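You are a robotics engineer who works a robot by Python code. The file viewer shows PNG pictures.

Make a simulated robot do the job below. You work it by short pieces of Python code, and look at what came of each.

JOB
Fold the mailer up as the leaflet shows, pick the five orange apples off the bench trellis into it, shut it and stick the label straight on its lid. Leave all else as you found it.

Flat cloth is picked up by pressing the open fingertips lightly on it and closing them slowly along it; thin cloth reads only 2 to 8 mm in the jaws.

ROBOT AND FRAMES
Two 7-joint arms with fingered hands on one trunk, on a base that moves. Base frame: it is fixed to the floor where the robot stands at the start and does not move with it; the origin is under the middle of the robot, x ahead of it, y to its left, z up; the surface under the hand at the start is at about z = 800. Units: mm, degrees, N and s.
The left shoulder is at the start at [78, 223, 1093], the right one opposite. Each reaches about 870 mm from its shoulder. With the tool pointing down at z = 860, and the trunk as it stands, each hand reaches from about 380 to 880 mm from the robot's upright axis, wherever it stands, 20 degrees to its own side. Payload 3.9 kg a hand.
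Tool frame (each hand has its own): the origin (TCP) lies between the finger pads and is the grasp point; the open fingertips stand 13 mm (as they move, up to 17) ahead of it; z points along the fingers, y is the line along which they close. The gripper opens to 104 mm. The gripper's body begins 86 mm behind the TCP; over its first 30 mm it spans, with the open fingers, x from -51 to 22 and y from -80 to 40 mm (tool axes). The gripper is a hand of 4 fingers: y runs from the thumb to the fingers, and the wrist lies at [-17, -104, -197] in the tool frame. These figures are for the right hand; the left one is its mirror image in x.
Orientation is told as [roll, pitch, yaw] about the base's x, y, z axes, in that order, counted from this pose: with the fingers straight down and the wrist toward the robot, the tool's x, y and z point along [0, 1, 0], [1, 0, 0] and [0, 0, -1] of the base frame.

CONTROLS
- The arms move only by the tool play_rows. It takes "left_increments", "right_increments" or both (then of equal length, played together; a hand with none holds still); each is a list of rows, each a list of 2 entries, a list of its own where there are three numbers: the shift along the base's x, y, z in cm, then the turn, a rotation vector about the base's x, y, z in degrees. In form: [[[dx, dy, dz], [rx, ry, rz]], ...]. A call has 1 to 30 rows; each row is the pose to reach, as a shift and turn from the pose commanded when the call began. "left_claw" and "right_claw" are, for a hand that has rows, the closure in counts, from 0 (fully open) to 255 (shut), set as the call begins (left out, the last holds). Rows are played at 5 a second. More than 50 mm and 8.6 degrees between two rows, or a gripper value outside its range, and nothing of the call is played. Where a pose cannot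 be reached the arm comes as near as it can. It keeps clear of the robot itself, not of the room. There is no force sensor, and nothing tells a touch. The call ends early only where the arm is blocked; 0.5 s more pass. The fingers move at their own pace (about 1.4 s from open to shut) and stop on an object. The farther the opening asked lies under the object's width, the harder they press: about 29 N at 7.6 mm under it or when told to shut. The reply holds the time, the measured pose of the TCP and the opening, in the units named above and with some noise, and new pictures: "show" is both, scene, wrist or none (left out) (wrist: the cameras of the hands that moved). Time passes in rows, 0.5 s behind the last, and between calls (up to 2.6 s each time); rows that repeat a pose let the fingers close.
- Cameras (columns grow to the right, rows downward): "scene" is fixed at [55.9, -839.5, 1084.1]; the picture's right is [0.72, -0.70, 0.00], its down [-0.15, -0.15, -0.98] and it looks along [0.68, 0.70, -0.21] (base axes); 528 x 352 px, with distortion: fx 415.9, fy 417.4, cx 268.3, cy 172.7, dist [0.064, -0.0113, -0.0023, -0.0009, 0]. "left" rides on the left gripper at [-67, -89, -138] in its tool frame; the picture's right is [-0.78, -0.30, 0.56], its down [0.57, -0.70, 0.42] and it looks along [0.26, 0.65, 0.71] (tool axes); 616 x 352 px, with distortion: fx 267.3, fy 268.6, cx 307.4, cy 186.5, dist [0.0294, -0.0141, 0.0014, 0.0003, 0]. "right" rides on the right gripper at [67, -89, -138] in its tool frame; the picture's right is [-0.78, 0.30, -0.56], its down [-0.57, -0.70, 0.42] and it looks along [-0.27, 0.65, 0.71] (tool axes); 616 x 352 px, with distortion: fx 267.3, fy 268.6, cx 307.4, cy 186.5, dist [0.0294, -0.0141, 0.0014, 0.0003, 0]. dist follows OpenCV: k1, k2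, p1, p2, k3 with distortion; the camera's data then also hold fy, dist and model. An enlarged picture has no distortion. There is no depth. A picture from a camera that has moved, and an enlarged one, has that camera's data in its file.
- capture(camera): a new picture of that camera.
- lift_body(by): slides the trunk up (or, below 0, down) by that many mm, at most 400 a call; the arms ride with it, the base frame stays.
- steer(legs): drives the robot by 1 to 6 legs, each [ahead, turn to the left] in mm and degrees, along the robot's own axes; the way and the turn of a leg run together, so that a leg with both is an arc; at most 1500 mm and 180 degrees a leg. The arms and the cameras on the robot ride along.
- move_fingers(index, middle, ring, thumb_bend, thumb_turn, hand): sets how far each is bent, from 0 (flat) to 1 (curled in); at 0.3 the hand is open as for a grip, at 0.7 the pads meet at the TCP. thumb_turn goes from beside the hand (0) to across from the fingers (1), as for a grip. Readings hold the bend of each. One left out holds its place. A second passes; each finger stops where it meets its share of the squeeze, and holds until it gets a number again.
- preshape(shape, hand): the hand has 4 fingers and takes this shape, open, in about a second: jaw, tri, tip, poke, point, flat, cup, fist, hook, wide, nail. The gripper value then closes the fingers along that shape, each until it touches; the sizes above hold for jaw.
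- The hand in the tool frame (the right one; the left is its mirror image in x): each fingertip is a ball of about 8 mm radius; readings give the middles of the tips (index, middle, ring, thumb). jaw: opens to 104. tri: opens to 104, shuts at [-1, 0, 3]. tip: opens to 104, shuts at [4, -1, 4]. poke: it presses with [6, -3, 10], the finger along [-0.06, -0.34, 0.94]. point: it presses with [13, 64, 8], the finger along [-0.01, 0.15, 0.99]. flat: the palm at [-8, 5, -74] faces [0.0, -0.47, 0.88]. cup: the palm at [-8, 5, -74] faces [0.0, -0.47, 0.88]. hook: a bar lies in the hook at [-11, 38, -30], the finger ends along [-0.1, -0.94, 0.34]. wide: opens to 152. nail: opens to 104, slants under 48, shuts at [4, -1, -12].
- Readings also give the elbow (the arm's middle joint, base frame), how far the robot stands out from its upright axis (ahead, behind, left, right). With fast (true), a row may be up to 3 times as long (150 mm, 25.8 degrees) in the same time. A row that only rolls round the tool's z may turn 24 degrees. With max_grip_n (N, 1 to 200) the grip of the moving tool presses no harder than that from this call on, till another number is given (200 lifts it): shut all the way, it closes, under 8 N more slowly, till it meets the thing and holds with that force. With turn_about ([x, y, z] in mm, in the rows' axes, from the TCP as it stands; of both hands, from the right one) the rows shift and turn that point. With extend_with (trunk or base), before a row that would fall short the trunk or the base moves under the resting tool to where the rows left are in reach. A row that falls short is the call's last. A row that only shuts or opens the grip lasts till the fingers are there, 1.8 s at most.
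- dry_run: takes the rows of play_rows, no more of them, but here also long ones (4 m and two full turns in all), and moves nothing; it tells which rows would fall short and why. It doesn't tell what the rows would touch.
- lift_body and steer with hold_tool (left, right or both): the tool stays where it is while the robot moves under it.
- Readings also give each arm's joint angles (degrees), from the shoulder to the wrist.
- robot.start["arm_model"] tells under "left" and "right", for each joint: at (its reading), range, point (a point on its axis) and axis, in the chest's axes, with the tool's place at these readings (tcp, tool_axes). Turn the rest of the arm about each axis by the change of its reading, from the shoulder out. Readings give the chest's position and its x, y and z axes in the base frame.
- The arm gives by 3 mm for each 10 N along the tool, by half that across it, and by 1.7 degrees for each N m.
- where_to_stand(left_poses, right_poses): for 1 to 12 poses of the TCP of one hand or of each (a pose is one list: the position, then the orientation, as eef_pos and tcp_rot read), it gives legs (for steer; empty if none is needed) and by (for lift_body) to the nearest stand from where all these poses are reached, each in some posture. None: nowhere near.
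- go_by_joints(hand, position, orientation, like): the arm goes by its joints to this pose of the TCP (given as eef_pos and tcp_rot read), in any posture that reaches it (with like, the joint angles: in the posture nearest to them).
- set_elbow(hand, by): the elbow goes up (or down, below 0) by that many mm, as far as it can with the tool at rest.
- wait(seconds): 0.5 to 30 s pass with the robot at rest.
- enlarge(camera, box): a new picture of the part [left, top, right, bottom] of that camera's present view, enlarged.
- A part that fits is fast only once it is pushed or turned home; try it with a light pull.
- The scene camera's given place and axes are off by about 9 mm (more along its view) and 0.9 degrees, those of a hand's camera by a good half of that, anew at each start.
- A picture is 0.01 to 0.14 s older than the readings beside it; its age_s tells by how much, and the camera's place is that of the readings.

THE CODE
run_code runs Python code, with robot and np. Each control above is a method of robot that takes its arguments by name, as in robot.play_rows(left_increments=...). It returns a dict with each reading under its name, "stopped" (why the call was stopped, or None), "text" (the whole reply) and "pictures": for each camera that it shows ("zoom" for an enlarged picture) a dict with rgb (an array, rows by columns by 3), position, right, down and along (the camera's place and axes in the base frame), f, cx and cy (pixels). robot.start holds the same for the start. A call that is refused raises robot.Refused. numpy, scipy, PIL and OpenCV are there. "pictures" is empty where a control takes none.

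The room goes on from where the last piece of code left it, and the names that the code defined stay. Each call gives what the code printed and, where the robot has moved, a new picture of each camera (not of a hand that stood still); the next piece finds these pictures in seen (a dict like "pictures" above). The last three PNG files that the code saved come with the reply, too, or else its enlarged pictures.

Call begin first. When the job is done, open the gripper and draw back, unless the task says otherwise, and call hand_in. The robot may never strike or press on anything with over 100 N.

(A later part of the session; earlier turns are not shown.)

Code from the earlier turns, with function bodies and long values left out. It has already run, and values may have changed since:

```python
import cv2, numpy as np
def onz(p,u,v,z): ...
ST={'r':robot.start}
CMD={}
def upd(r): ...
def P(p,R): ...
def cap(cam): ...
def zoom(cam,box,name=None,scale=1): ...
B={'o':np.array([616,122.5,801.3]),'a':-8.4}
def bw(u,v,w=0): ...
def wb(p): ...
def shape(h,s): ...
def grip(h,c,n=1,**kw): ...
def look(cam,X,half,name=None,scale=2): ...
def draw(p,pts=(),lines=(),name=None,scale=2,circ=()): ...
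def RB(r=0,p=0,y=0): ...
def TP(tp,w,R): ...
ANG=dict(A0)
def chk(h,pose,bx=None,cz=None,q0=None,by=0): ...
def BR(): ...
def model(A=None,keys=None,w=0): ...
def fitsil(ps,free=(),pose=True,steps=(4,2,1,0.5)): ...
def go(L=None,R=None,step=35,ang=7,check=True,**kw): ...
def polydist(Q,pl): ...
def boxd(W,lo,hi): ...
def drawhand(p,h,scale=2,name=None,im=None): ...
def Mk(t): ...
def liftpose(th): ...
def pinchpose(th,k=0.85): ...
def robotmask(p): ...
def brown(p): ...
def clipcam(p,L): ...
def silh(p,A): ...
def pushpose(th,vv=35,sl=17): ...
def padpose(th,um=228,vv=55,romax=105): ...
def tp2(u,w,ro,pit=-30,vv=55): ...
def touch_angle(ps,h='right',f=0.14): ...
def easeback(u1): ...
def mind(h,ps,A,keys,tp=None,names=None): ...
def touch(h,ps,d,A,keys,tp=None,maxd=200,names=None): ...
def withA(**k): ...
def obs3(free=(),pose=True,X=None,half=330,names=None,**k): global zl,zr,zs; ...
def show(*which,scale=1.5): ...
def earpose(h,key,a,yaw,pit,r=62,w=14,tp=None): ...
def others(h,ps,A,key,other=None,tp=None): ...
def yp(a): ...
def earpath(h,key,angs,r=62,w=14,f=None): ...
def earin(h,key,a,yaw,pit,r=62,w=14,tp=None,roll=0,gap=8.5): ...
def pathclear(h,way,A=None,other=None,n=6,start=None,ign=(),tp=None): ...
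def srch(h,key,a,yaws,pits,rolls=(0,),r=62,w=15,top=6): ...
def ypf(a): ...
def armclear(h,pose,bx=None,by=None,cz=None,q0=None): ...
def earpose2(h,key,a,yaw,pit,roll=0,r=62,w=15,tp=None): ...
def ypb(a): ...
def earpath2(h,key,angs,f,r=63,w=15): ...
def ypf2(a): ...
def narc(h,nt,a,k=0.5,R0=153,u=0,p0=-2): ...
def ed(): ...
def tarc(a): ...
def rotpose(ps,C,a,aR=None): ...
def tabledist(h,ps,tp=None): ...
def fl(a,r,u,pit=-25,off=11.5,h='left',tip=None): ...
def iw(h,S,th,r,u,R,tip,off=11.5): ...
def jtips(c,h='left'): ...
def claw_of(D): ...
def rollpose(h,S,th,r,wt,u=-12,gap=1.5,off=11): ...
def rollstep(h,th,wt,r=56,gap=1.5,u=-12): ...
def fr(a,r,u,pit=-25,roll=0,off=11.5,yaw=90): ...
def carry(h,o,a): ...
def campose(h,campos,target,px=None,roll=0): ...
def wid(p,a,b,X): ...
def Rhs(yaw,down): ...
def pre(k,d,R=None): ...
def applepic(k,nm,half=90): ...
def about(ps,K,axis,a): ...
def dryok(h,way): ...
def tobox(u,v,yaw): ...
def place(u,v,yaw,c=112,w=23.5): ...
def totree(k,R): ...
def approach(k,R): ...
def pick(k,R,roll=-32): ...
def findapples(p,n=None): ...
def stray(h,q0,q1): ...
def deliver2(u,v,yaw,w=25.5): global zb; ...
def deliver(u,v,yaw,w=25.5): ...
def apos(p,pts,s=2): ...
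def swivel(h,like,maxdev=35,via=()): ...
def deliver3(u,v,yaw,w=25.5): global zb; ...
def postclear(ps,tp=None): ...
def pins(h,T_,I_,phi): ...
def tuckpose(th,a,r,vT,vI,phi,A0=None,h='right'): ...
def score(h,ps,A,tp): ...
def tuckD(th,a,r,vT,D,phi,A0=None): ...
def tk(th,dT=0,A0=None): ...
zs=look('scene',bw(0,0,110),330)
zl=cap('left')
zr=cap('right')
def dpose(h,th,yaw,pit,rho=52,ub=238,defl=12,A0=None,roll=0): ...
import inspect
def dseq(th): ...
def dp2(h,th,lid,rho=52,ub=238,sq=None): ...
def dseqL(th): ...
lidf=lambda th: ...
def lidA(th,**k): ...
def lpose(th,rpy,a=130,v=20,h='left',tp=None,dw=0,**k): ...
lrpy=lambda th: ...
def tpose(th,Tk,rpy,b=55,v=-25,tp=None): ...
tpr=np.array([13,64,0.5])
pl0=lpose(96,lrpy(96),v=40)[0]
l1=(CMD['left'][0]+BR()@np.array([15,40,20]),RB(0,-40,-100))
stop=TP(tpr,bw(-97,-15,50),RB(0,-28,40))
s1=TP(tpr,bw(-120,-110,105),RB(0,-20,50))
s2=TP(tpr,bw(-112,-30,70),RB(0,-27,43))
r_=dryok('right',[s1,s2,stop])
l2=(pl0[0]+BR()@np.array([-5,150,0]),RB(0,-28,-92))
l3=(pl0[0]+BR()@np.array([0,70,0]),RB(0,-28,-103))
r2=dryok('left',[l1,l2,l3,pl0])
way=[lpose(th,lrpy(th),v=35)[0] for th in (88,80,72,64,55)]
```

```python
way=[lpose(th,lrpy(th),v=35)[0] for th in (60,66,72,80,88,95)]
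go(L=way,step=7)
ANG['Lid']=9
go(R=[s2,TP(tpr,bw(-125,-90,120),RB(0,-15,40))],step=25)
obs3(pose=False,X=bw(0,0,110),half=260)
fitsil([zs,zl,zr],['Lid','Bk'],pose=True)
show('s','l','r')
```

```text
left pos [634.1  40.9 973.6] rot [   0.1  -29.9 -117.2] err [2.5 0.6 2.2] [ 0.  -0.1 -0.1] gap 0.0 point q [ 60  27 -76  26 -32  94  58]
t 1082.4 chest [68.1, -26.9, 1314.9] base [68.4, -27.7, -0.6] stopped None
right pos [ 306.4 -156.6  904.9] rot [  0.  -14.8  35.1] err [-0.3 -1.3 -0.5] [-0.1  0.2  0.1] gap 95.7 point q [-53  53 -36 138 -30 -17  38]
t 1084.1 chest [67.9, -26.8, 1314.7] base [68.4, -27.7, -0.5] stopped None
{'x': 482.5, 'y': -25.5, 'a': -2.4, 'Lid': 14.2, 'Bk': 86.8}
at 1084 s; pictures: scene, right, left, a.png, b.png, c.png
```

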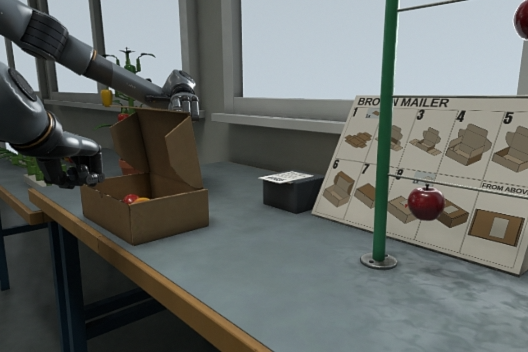

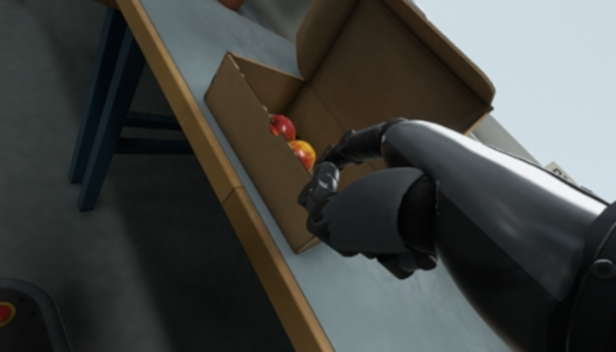

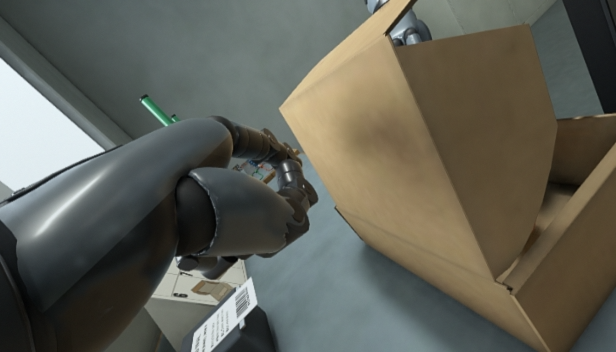

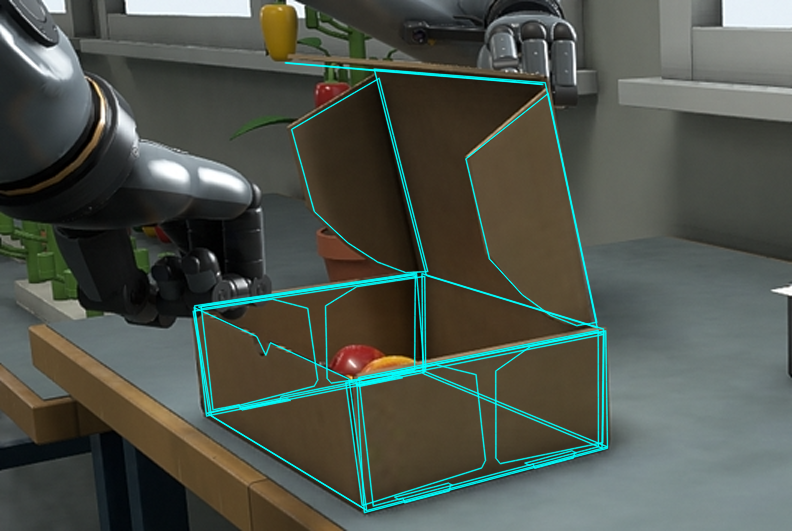

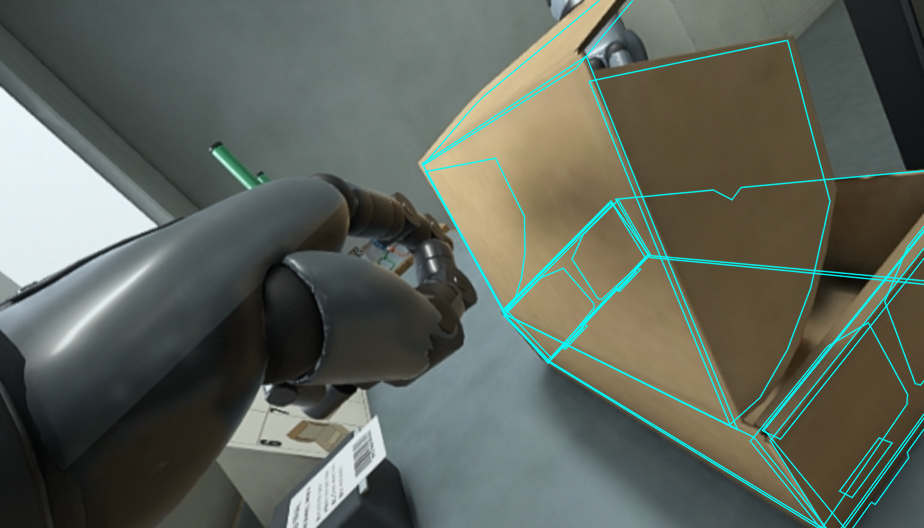

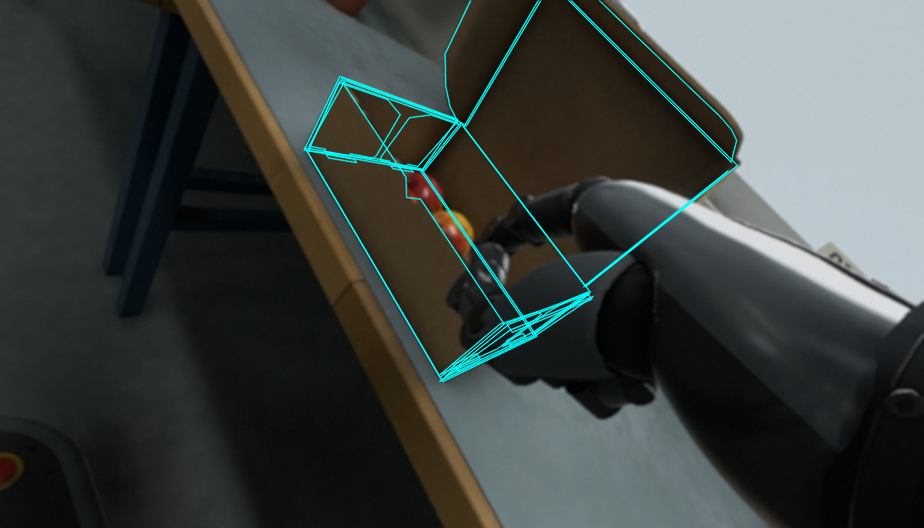

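```python
cl=CMD['left']
l3=(cl[0]+BR()@np.array([0,80,0]),RB(0,-28,-103));l2=(cl[0]+BR()@np.array([-10,160,0]),RB(0,-25,-90))
lv=P(bw(-20,230,190),RB(0,0,-55))
pathclear('left',[l3,l2,lv],ANG);print(dryok('left',[l3,l2,lv]))
go(L=[l3,l2,lv])
obs3(pose=False,X=bw(0,0,110),half=260)
show('l','r')
zz=look('left',bw(-20,0,30),160,'c.png',2)
```

```text
-> [146. 152. 170.] {}
  -> [136. 232. 170.] {}
  -> [-20. 230. 190.] {}
ok
left pos [473.4 206.7 992.7] rot [  0.   -0.1 -57.2] err [1.5 1.6 1.2] [-0.1 -0.1  0.1] gap 0.0 point q [ 37 102 -72 121 -59  23 124]
t 1087.3 chest [68.0, -26.0, 1315.9] base [68.4, -27.7, -0.5] stopped None
at 1087 s; pictures: scene, left, a.png, b.png, c.png
```

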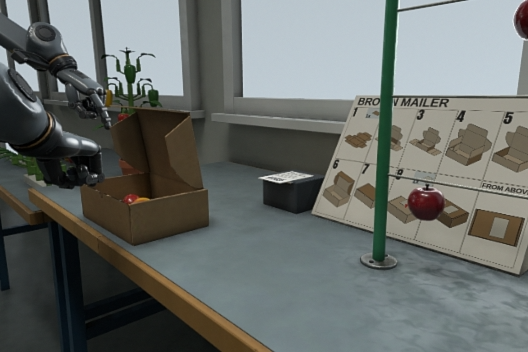

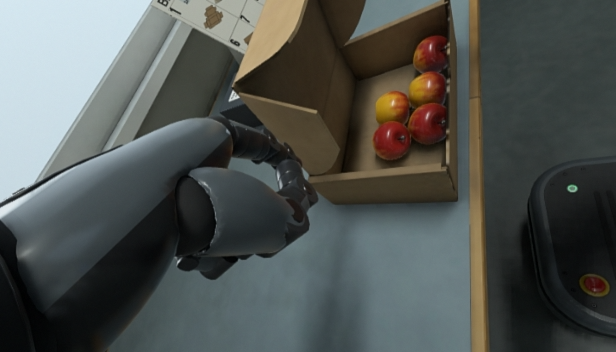

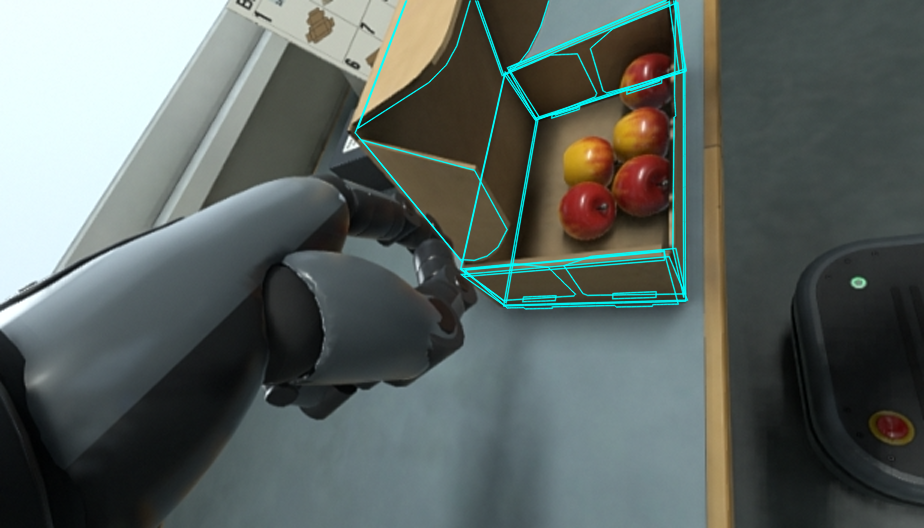

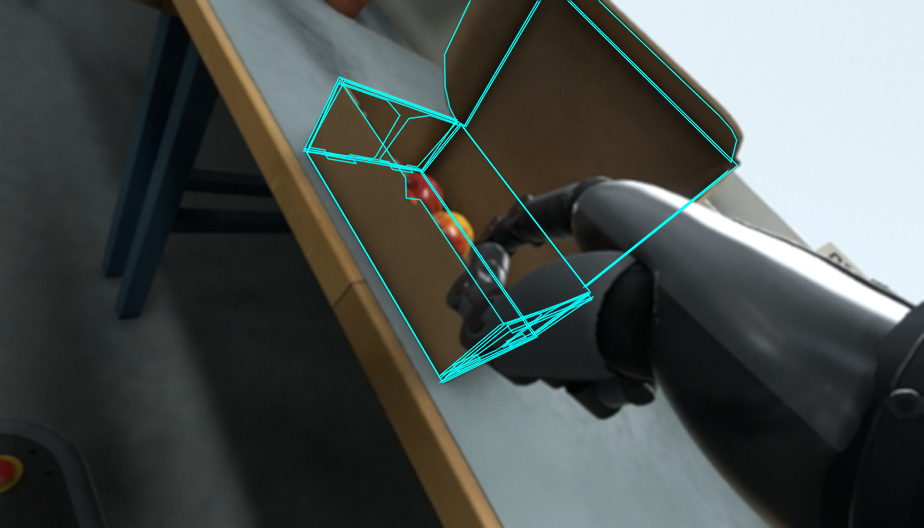

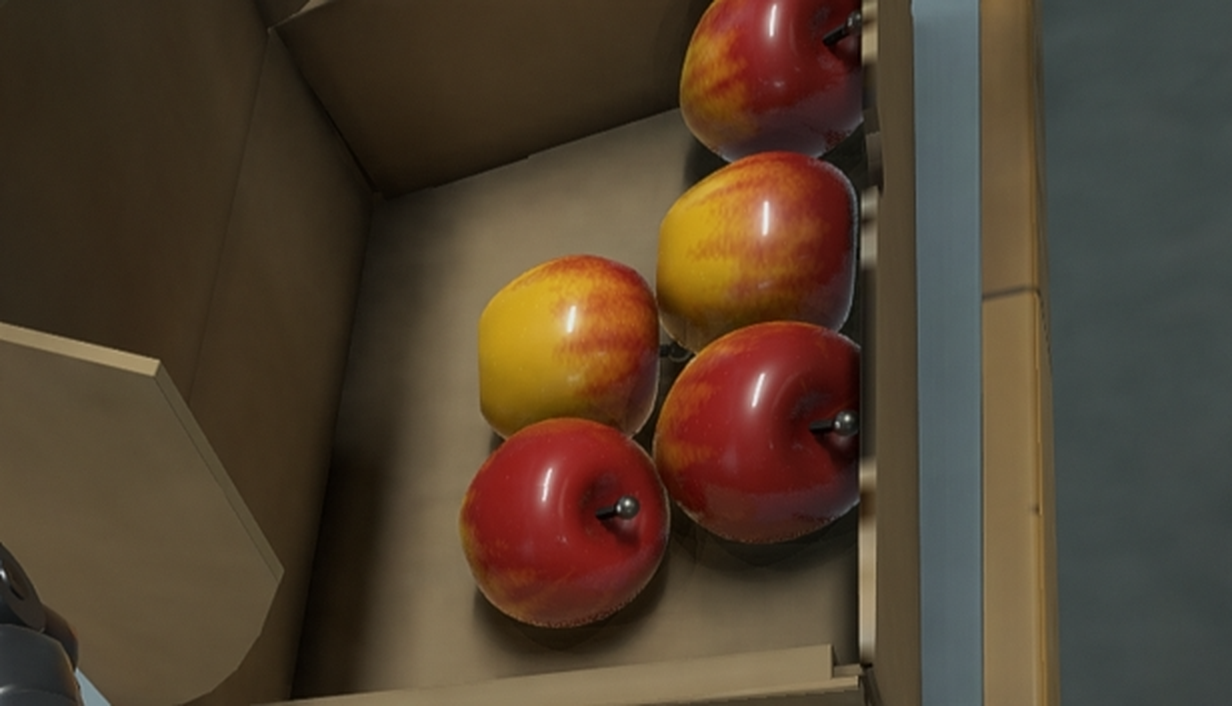

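```python
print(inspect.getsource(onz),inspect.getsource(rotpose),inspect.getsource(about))
for c,r in ((648,82),(642,136),(642,185),(588,162),(587,210)):
    print(wb(onz(zl,c/1.5,r/1.5,827.5)).round())
shape('right','jaw');grip('right',208,4,max_grip_n=200)
holdR=P(bw(-87,12,58),RB(0,0,0));upR=(holdR[0]+[0,0,50],holdR[1])
w1=P(bw(-110,-60,115),RB(0,-3,15))
pathclear('right',[w1,upR,holdR],ANG,CMD['left']);print(dryok('right',[w1,upR,holdR]))
```

```text
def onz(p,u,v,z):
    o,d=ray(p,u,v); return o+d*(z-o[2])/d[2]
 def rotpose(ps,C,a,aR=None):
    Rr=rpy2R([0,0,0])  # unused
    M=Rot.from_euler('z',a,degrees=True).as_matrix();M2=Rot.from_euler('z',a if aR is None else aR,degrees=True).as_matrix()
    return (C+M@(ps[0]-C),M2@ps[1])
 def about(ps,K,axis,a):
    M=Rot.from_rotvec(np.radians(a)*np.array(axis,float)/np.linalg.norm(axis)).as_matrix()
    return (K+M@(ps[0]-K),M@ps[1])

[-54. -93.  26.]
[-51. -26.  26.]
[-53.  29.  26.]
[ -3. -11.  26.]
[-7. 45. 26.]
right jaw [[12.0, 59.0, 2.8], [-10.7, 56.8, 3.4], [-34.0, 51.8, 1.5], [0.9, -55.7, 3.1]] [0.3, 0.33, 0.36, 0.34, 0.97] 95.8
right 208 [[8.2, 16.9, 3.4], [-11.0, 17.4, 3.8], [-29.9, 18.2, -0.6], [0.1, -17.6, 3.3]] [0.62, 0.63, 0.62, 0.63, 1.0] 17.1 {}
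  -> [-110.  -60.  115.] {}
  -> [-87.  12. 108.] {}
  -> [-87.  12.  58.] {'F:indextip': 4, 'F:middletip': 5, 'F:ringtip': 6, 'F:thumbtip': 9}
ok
at 1091 s; pictures: scene, right
```

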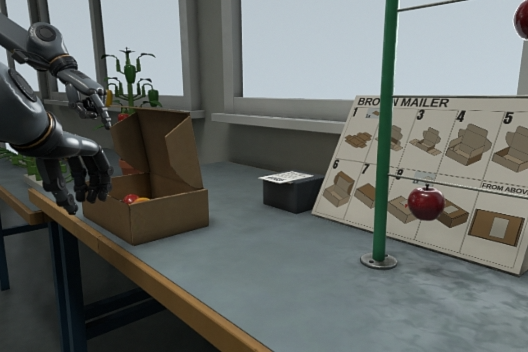

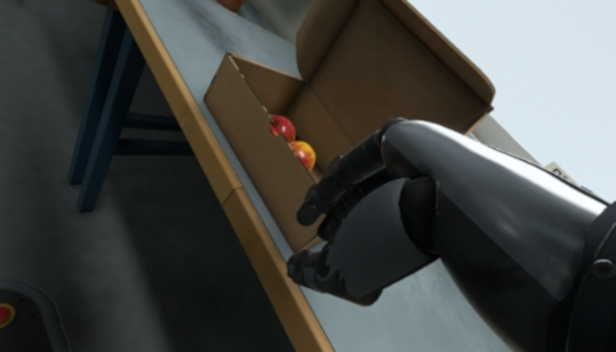

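```python
holdR=P(bw(-86,4,58),RB(0,0,0));upR=(holdR[0]+[0,0,50],holdR[1])
go(R=[w1,upR])
zl=cap('left');draw(zl,lines=model(),name='a.png',scale=1.5)
go(R=[holdR],step=12)
grip('right',255,4,max_grip_n=200)
obs3(pose=False,X=bw(0,0,110),half=260)
draw(zl,lines=model(),name='b.png',scale=1.5);draw(zs,lines=model(),name='c.png',scale=1.5)
```

```text
right pos [397.5 -17.6 910.6] rot [ 0.   0.1 -2. ] err [0.8 0.4 1.1] [0.  0.1 0.3] gap 17.7 jaw q [-20   8 -60 119 -42 -79  53]
t 1092.7 chest [65.1, -26.3, 1315.5] base [68.4, -27.7, -0.5] stopped None
right pos [397.7 -19.6 859.7] rot [-0.1  0.2 -2.4] err [ 1.  -1.6  0.2] [-0.1  0.2 -0. ] gap 17.7 jaw q [-18  12 -60 112 -40 -73  61]
t 1094.1 chest [67.2, -25.1, 1315.5] base [68.4, -27.7, -0.5] stopped None
right 255 [[6.8, 4.9, 4.1], [-10.6, 6.0, 3.1], [-29.6, 5.8, 0.0], [0.4, -6.9, 2.3]] [0.7, 0.71, 0.7, 0.71, 1.0] 0.0 {}
at 1096 s; pictures: scene, right, a.png, b.png, c.png
```

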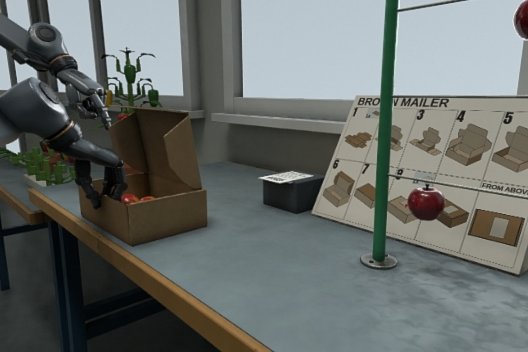

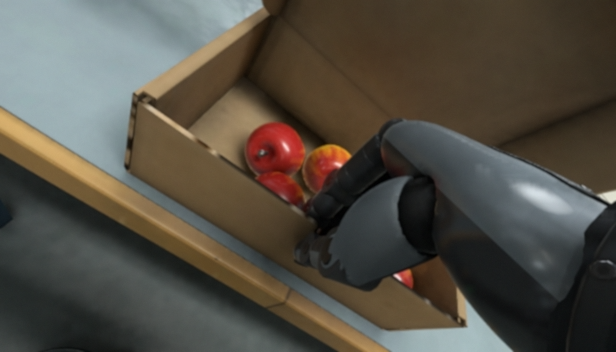

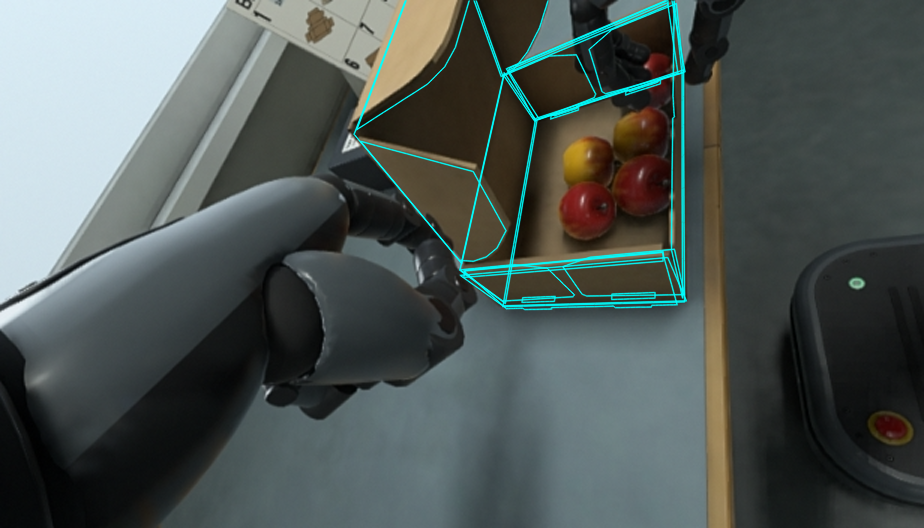

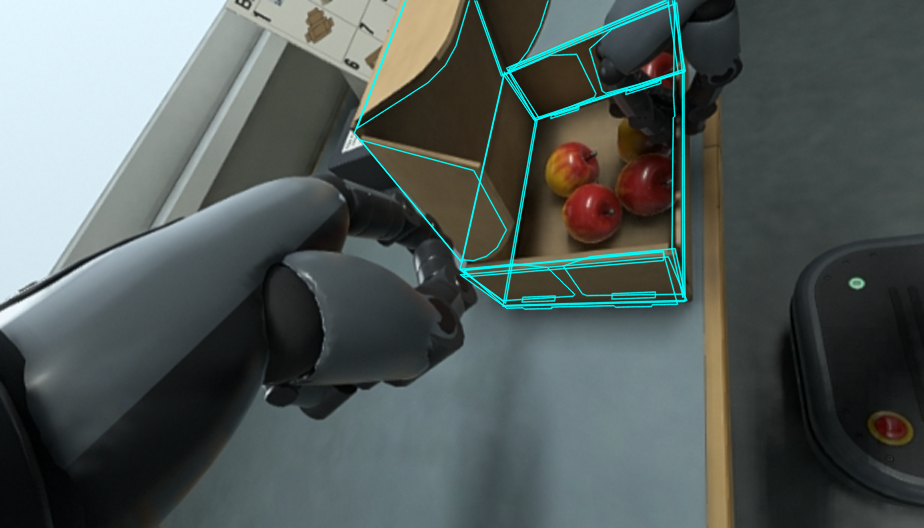

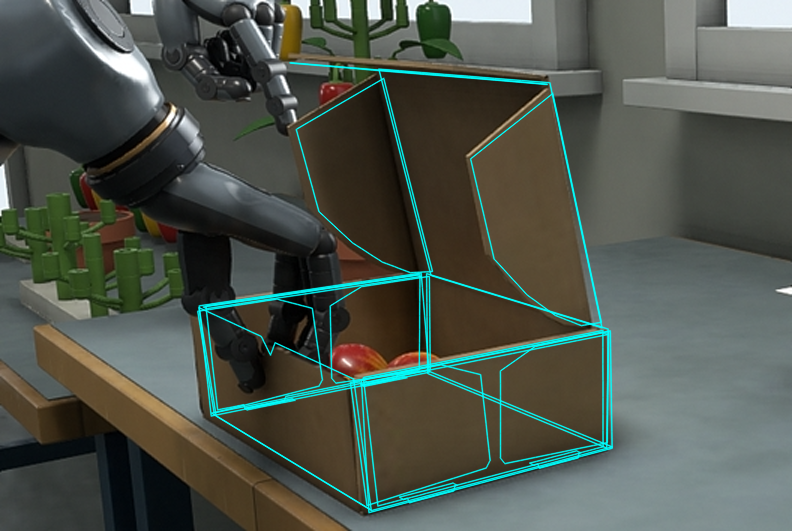

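```python
B['o'][0]-=2.5
h0=(CMD['right'][0]+[25,0,0],CMD['right'][1]);go(R=[h0],step=6);B['o'][0]+=25
K=bw(82,0,-3);ax=BR()[:,1]
go(R=[about(h0,K,ax,a) for a in (2,4,6,8,10)],step=6)
upd(robot.wait(seconds=1.0))
obs3(pose=False,X=bw(0,0,110),half=260)
draw(zl,name='a.png',scale=1.5);draw(zs,name='b.png',scale=1.5)
```

```text
right pos [422.  -19.4 859. ] rot [-0.1  0.1 -2.3] err [ 0.3 -1.4 -0.5] [-0.1  0.1  0.1] gap 0.0 jaw q [-11  13 -60 111 -35 -75  62]
t 1097.2 chest [67.2, -25.0, 1315.2] base [68.4, -27.7, -0.5] stopped None
right pos [434.5 -19.7 887.5] rot [ 0.4 10.3 -2. ] err [-0.3 -1.2  0.2] [0.4 0.3 0.3] gap 0.0 jaw q [ -2  12 -58 114 -18 -89  58]
t 1099.7 chest [67.3, -24.9, 1315.2] base [68.4, -27.7, -0.5] stopped None
at 1101 s; pictures: scene, right, a.png, b.png
```

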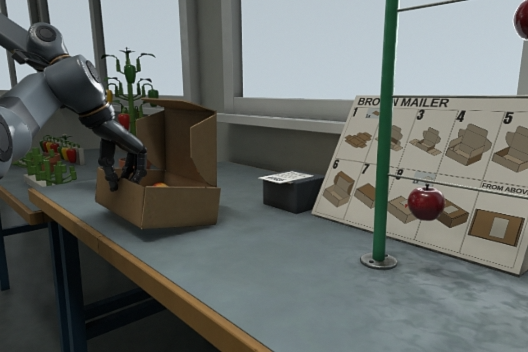

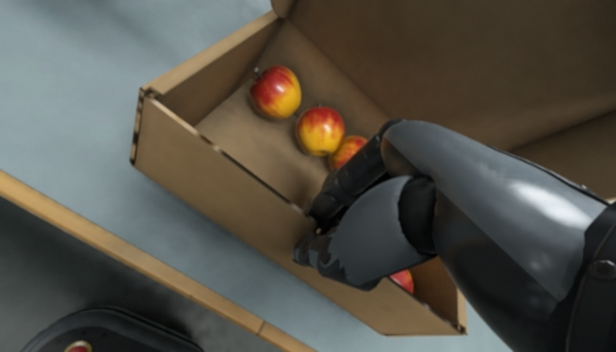

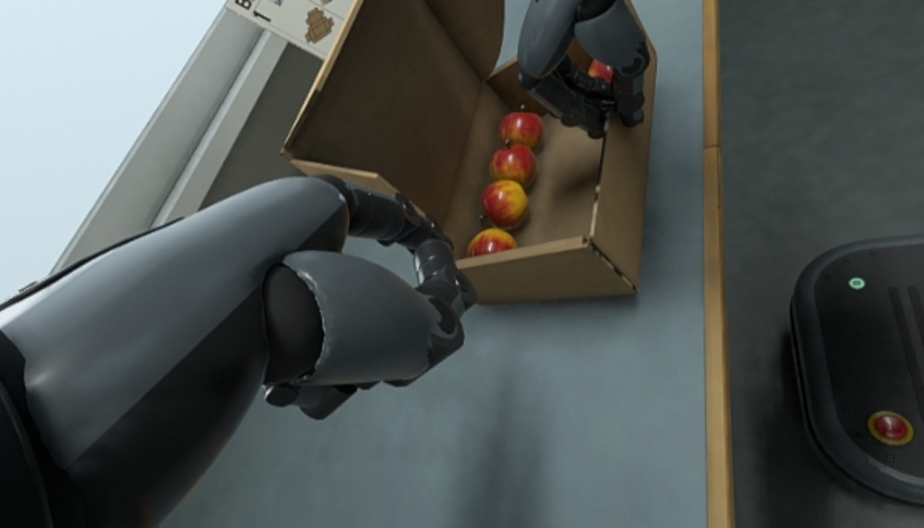

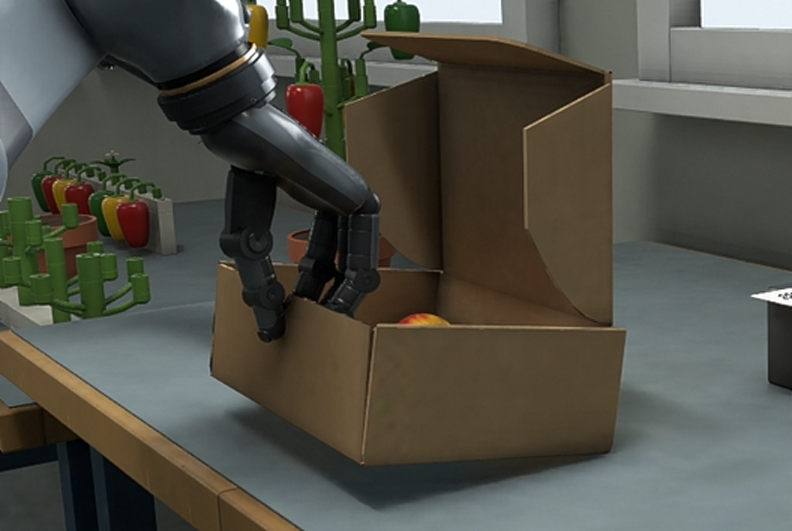

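```python
print(dryok('right',[about(h0,K,ax,a) for a in (12,14,17)]))
go(R=[about(h0,K,ax,a) for a in (12,14,17)],step=6)
upd(robot.wait(seconds=1.0))
obs3(pose=False,X=bw(0,0,110),half=260)
draw(zl,name='a.png',scale=1.5);draw(zs,name='b.png',scale=1.5)
```

```text
ok
right pos [446.9 -19.1 905.1] rot [ 0.1 17.  -2. ] err [ 0.1 -0.1 -0.1] [ 0.1 -0.   0.3] gap 0.0 jaw q [  6  12 -55 115  -6 -97  58]
t 1102.3 chest [67.2, -25.2, 1315.2] base [68.4, -27.7, -0.6] stopped None
at 1103 s; pictures: scene, right, a.png, b.png
```

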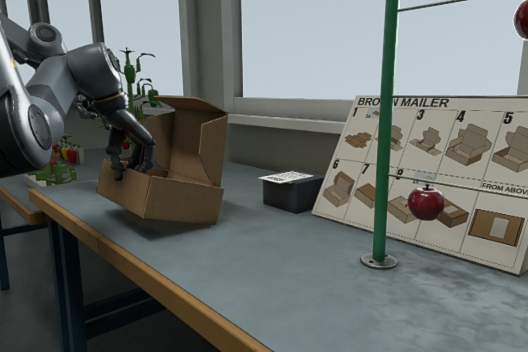

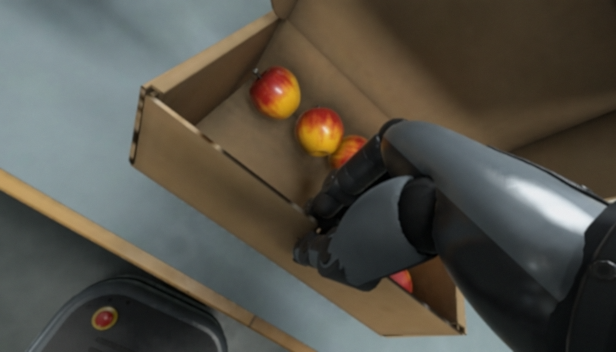

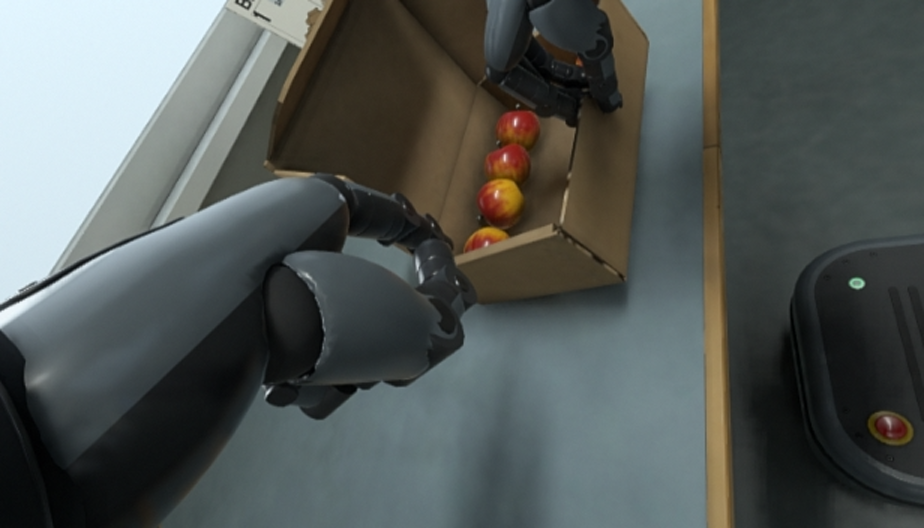

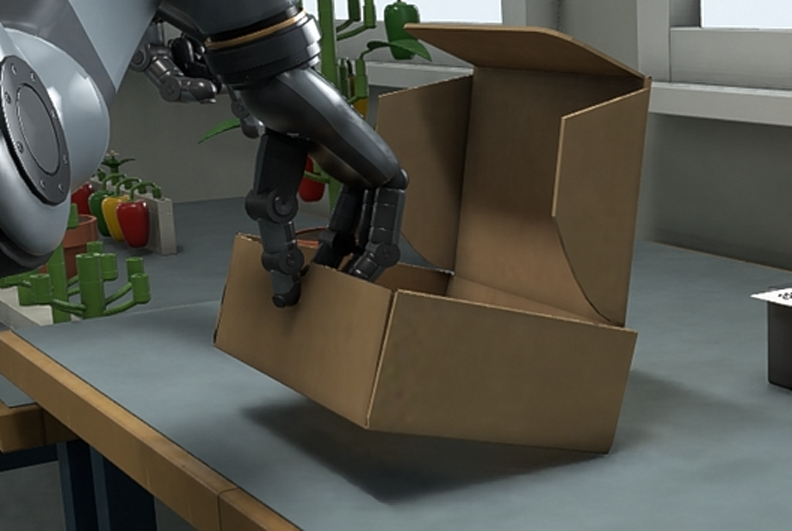

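```python
go(R=[about(h0,K,ax,a) for a in (15,13,11,9,7,5,3.5,2,1,0)],step=6)
grip('right',208,3)
hr=CMD['right'];up=(hr[0]+[0,0,48],hr[1]);go(R=[up],step=12)
w1=P(bw(-115,-150,115),RB(0,-8,30))
pathclear('right',[w1],ANG,CMD['left']);go(R=[w1])
obs3(pose=False,X=bw(0,0,110),half=260)
fitsil([zs,zl,zr],['Lid'],pose=True)
draw(zl,lines=model(),name='a.png',scale=1.5);draw(zr,lines=model(),name='b.png',scale=1.5)
zz=look('left',bw(0,-30,30),170,'c.png',2)
```

```text
right pos [420.6 -18.7 859.4] rot [ 0.2  0.4 -2.1] err [-1.1 -0.7 -0.1] [0.2 0.4 0.2] gap 0.0 jaw q [ -2  20 -66 112 -28 -80  72]
t 1106.8 chest [67.2, -25.0, 1315.3] base [68.4, -27.7, -0.6] stopped None
right 208 [[8.3, 16.6, 3.8], [-10.4, 16.0, 3.9], [-31.3, 16.7, -0.1], [-0.2, -18.7, 3.4]] [0.63, 0.63, 0.63, 0.62, 1.0] 20.2 {}
right pos [420.3 -20.3 907.8] rot [ 0.  0. -2.] err [-1.4 -2.3  0.3] [-0.  -0.   0.4] gap 20.2 jaw q [ -1  20 -66 120 -28 -87  68]
t 1109.7 chest [67.2, -25.0, 1315.6] base [68.4, -27.7, -0.5] stopped None
  -> [-115. -150.  115.] {}
right pos [ 381.6 -172.5  916.6] rot [ 0.1 -7.9 27.6] err [-2.3 -1.8  0.1] [ 0.   0.1 -0. ] gap 20.2 jaw q [-20  71 -50 140 -21 -38  63]
t 1111.2 chest [68.0, -24.6, 1313.7] base [68.4, -27.7, -0.5] stopped None
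{'x': 504.5, 'y': -27.0, 'a': -4.9, 'Lid': 12.0}
at 1111 s; pictures: scene, right, a.png, b.png, c.png
```

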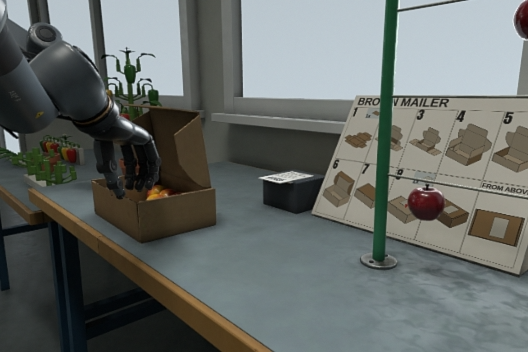

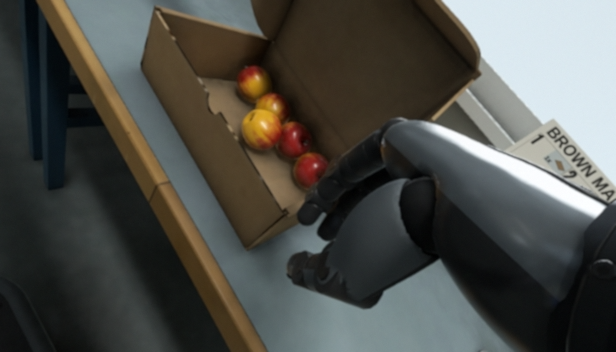

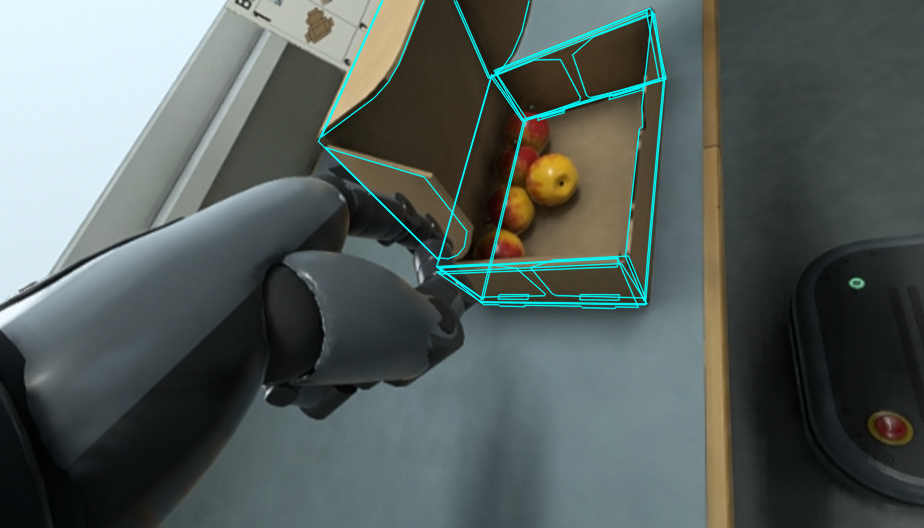

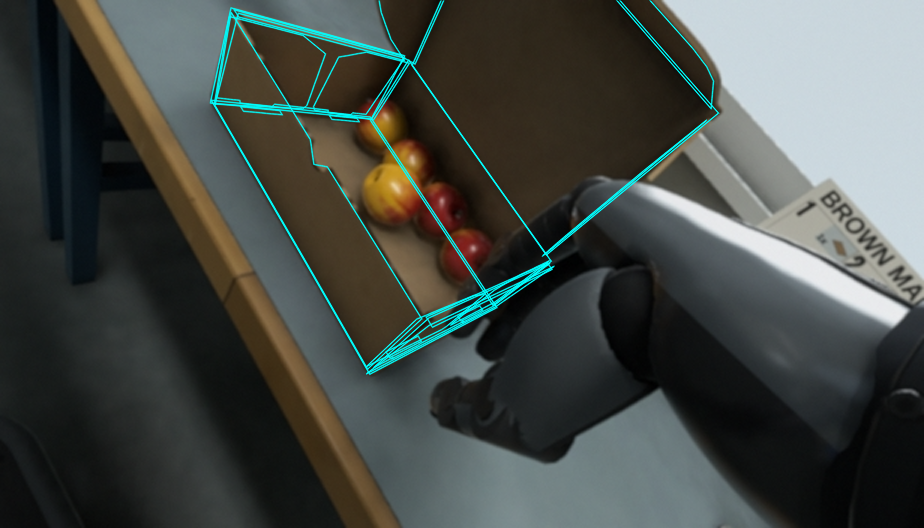

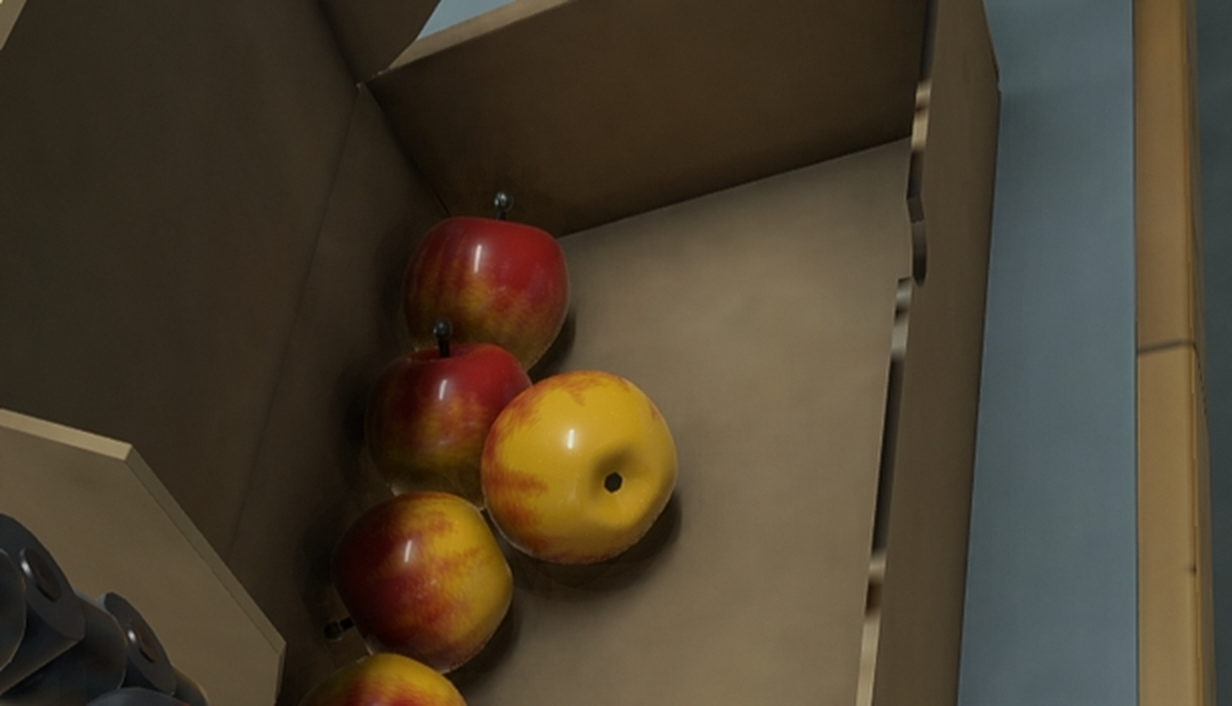

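```python
shape('right','point')
ANG['Bk']=87
stop=TP(tpr,bw(-96.5,-22,60),RB(0,-28,40))
s1=TP(tpr,bw(-125,-110,110),RB(0,-18,40));s2=TP(tpr,bw(-112,-35,75),RB(0,-27,42))
pathclear('right',[s1,s2,stop],ANG,CMD['left']);r_=dryok('right',[s1,s2,stop]);print(r_,chk('right',stop))
pl0=lpose(88,(0,-25,-110),v=35,a=135)[0]
l1=P(bw(40,250,185),RB(0,-12,-72));l2=(pl0[0]+BR()@np.array([-3,150,0]),RB(0,-22,-90));l3=(pl0[0]+BR()@np.array([0,70,0]),RB(0,-25,-102))
pathclear('left',[l1,l2,l3,pl0],ANG);r2=dryok('left',[l1,l2,l3,pl0]);print(r2)
if r_=='ok' and r2=='ok':
    go(R=[s1,s2,stop],step=25)
    go(L=[l1,l2,l3,pl0])
    obs3(pose=False,X=bw(0,0,110),half=260)
    show('s','l','r')
```

```text
right point [[13.4, 62.6, -1.3], [-11.3, -6.5, -53.9], [-30.3, -10.1, -56.0], [19.8, 32.5, -27.0]] [0.29, 0.98, 0.96, 0.95, 0.83] 96.0
  -> [-163. -159.   91.] {}
  -> [-146.  -83.   46.] {}
  -> [-132.  -68.   30.] {'F:indextip': 4, 'F:index': 7}
ok q [ -3.  57. -72. 109. -87. -31. 120.] e 0 0 elbow [ 127. -479. 1135.] wrist [ 226. -204.  956.]
  -> [ 40. 250. 185.] {}
  -> [119. 234. 185.] {}
  -> [122. 154. 185.] {}
  -> [122.  84. 185.] {}
ok
right pos [366.4 -82.7 829.8] rot [  0.3 -28.   35.1] err [-1.1  1.2 -2.1] [0.2 0.2 0.1] gap 96.0 point q [-44  20 -32 108 -65  10  57]
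t 1115.1 chest [67.0, -26.8, 1314.7] base [68.4, -27.7, -0.5] stopped None
left pos [634.4  45.5 986.3] rot [   0.   -25.2 -115. ] err [ 1.2 -0.9 -0.3] [-0.2  0.1 -0.1] gap 0.0 point q [ 59  35 -74  40 -35  86  65]
t 1118.0 chest [66.3, -24.6, 1315.2] base [68.4, -27.7, -0.6] stopped None
at 1118 s; pictures: scene, right, left, a.png, b.png, c.png
```

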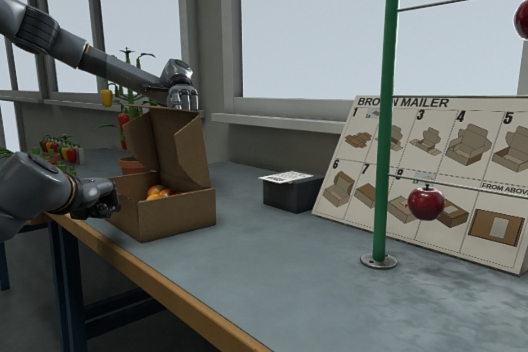

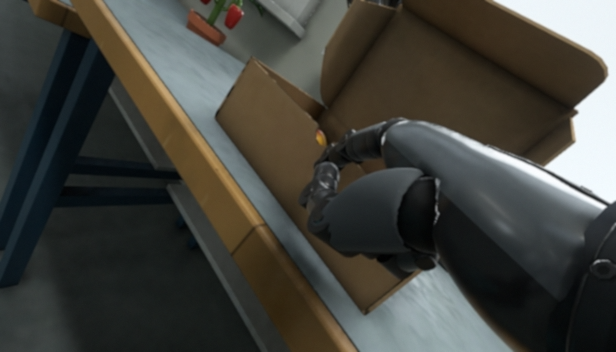

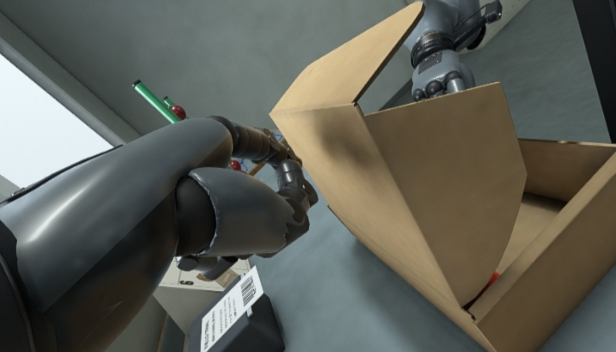

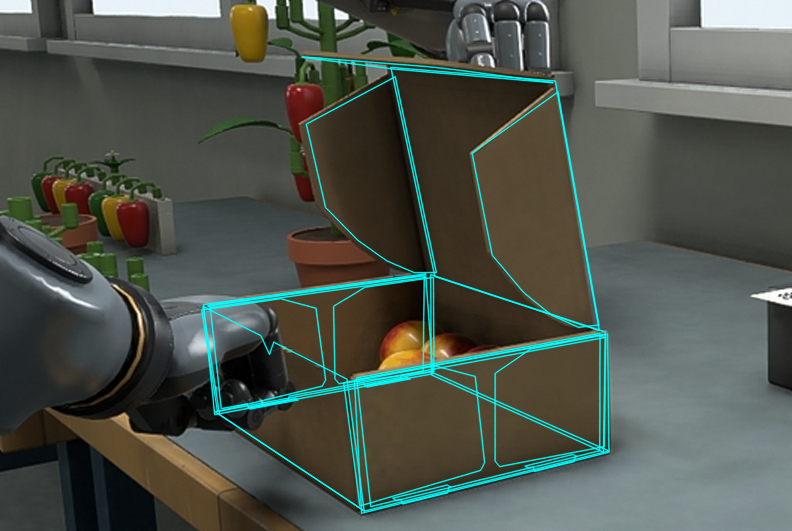

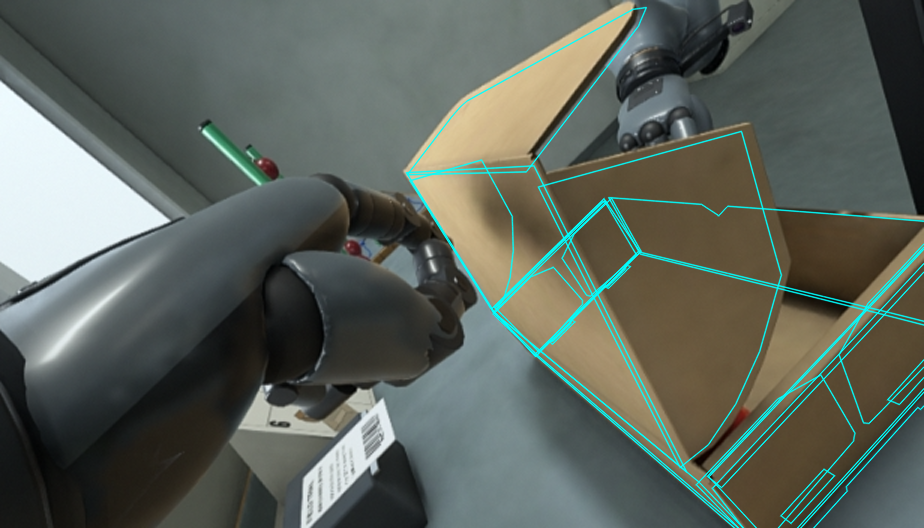

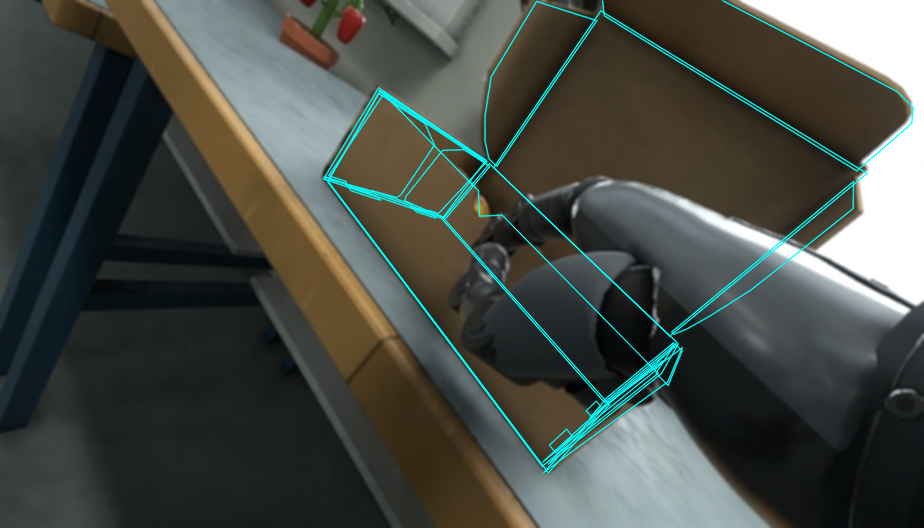

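```python
ANG['Bk']=88
lrpy=lambda th:(0,np.interp(th,[36,75,95],[-10,-23,-25]),np.interp(th,[0,36,75,95],[-95,-102,-110,-110]))
af=lambda th:np.interp(th,[0,36,58,84],[125,122,126,142])
way=[lpose(th,lrpy(th),v=25,a=af(th))[0] for th in (84,78,72,65,58)]
go(L=way,step=8)
ANG['Lid']=180-ANG['Bk']-59
obs3(pose=False,X=bw(0,0,110),half=230)
show('s','l','r')
```

```text
left pos [568.   46.9 975. ] rot [   0.2  -18.1 -110.9] err [ 2.1 -0.   3.6] [-0.8  0.1  0.6] gap 0.0 point q [ 53  52 -74  73 -42  67  76]
t 1120.9 chest [67.0, -24.9, 1315.4] base [68.4, -27.7, -0.5] stopped None
at 1121 s; pictures: scene, left, a.png, b.png, c.png
```

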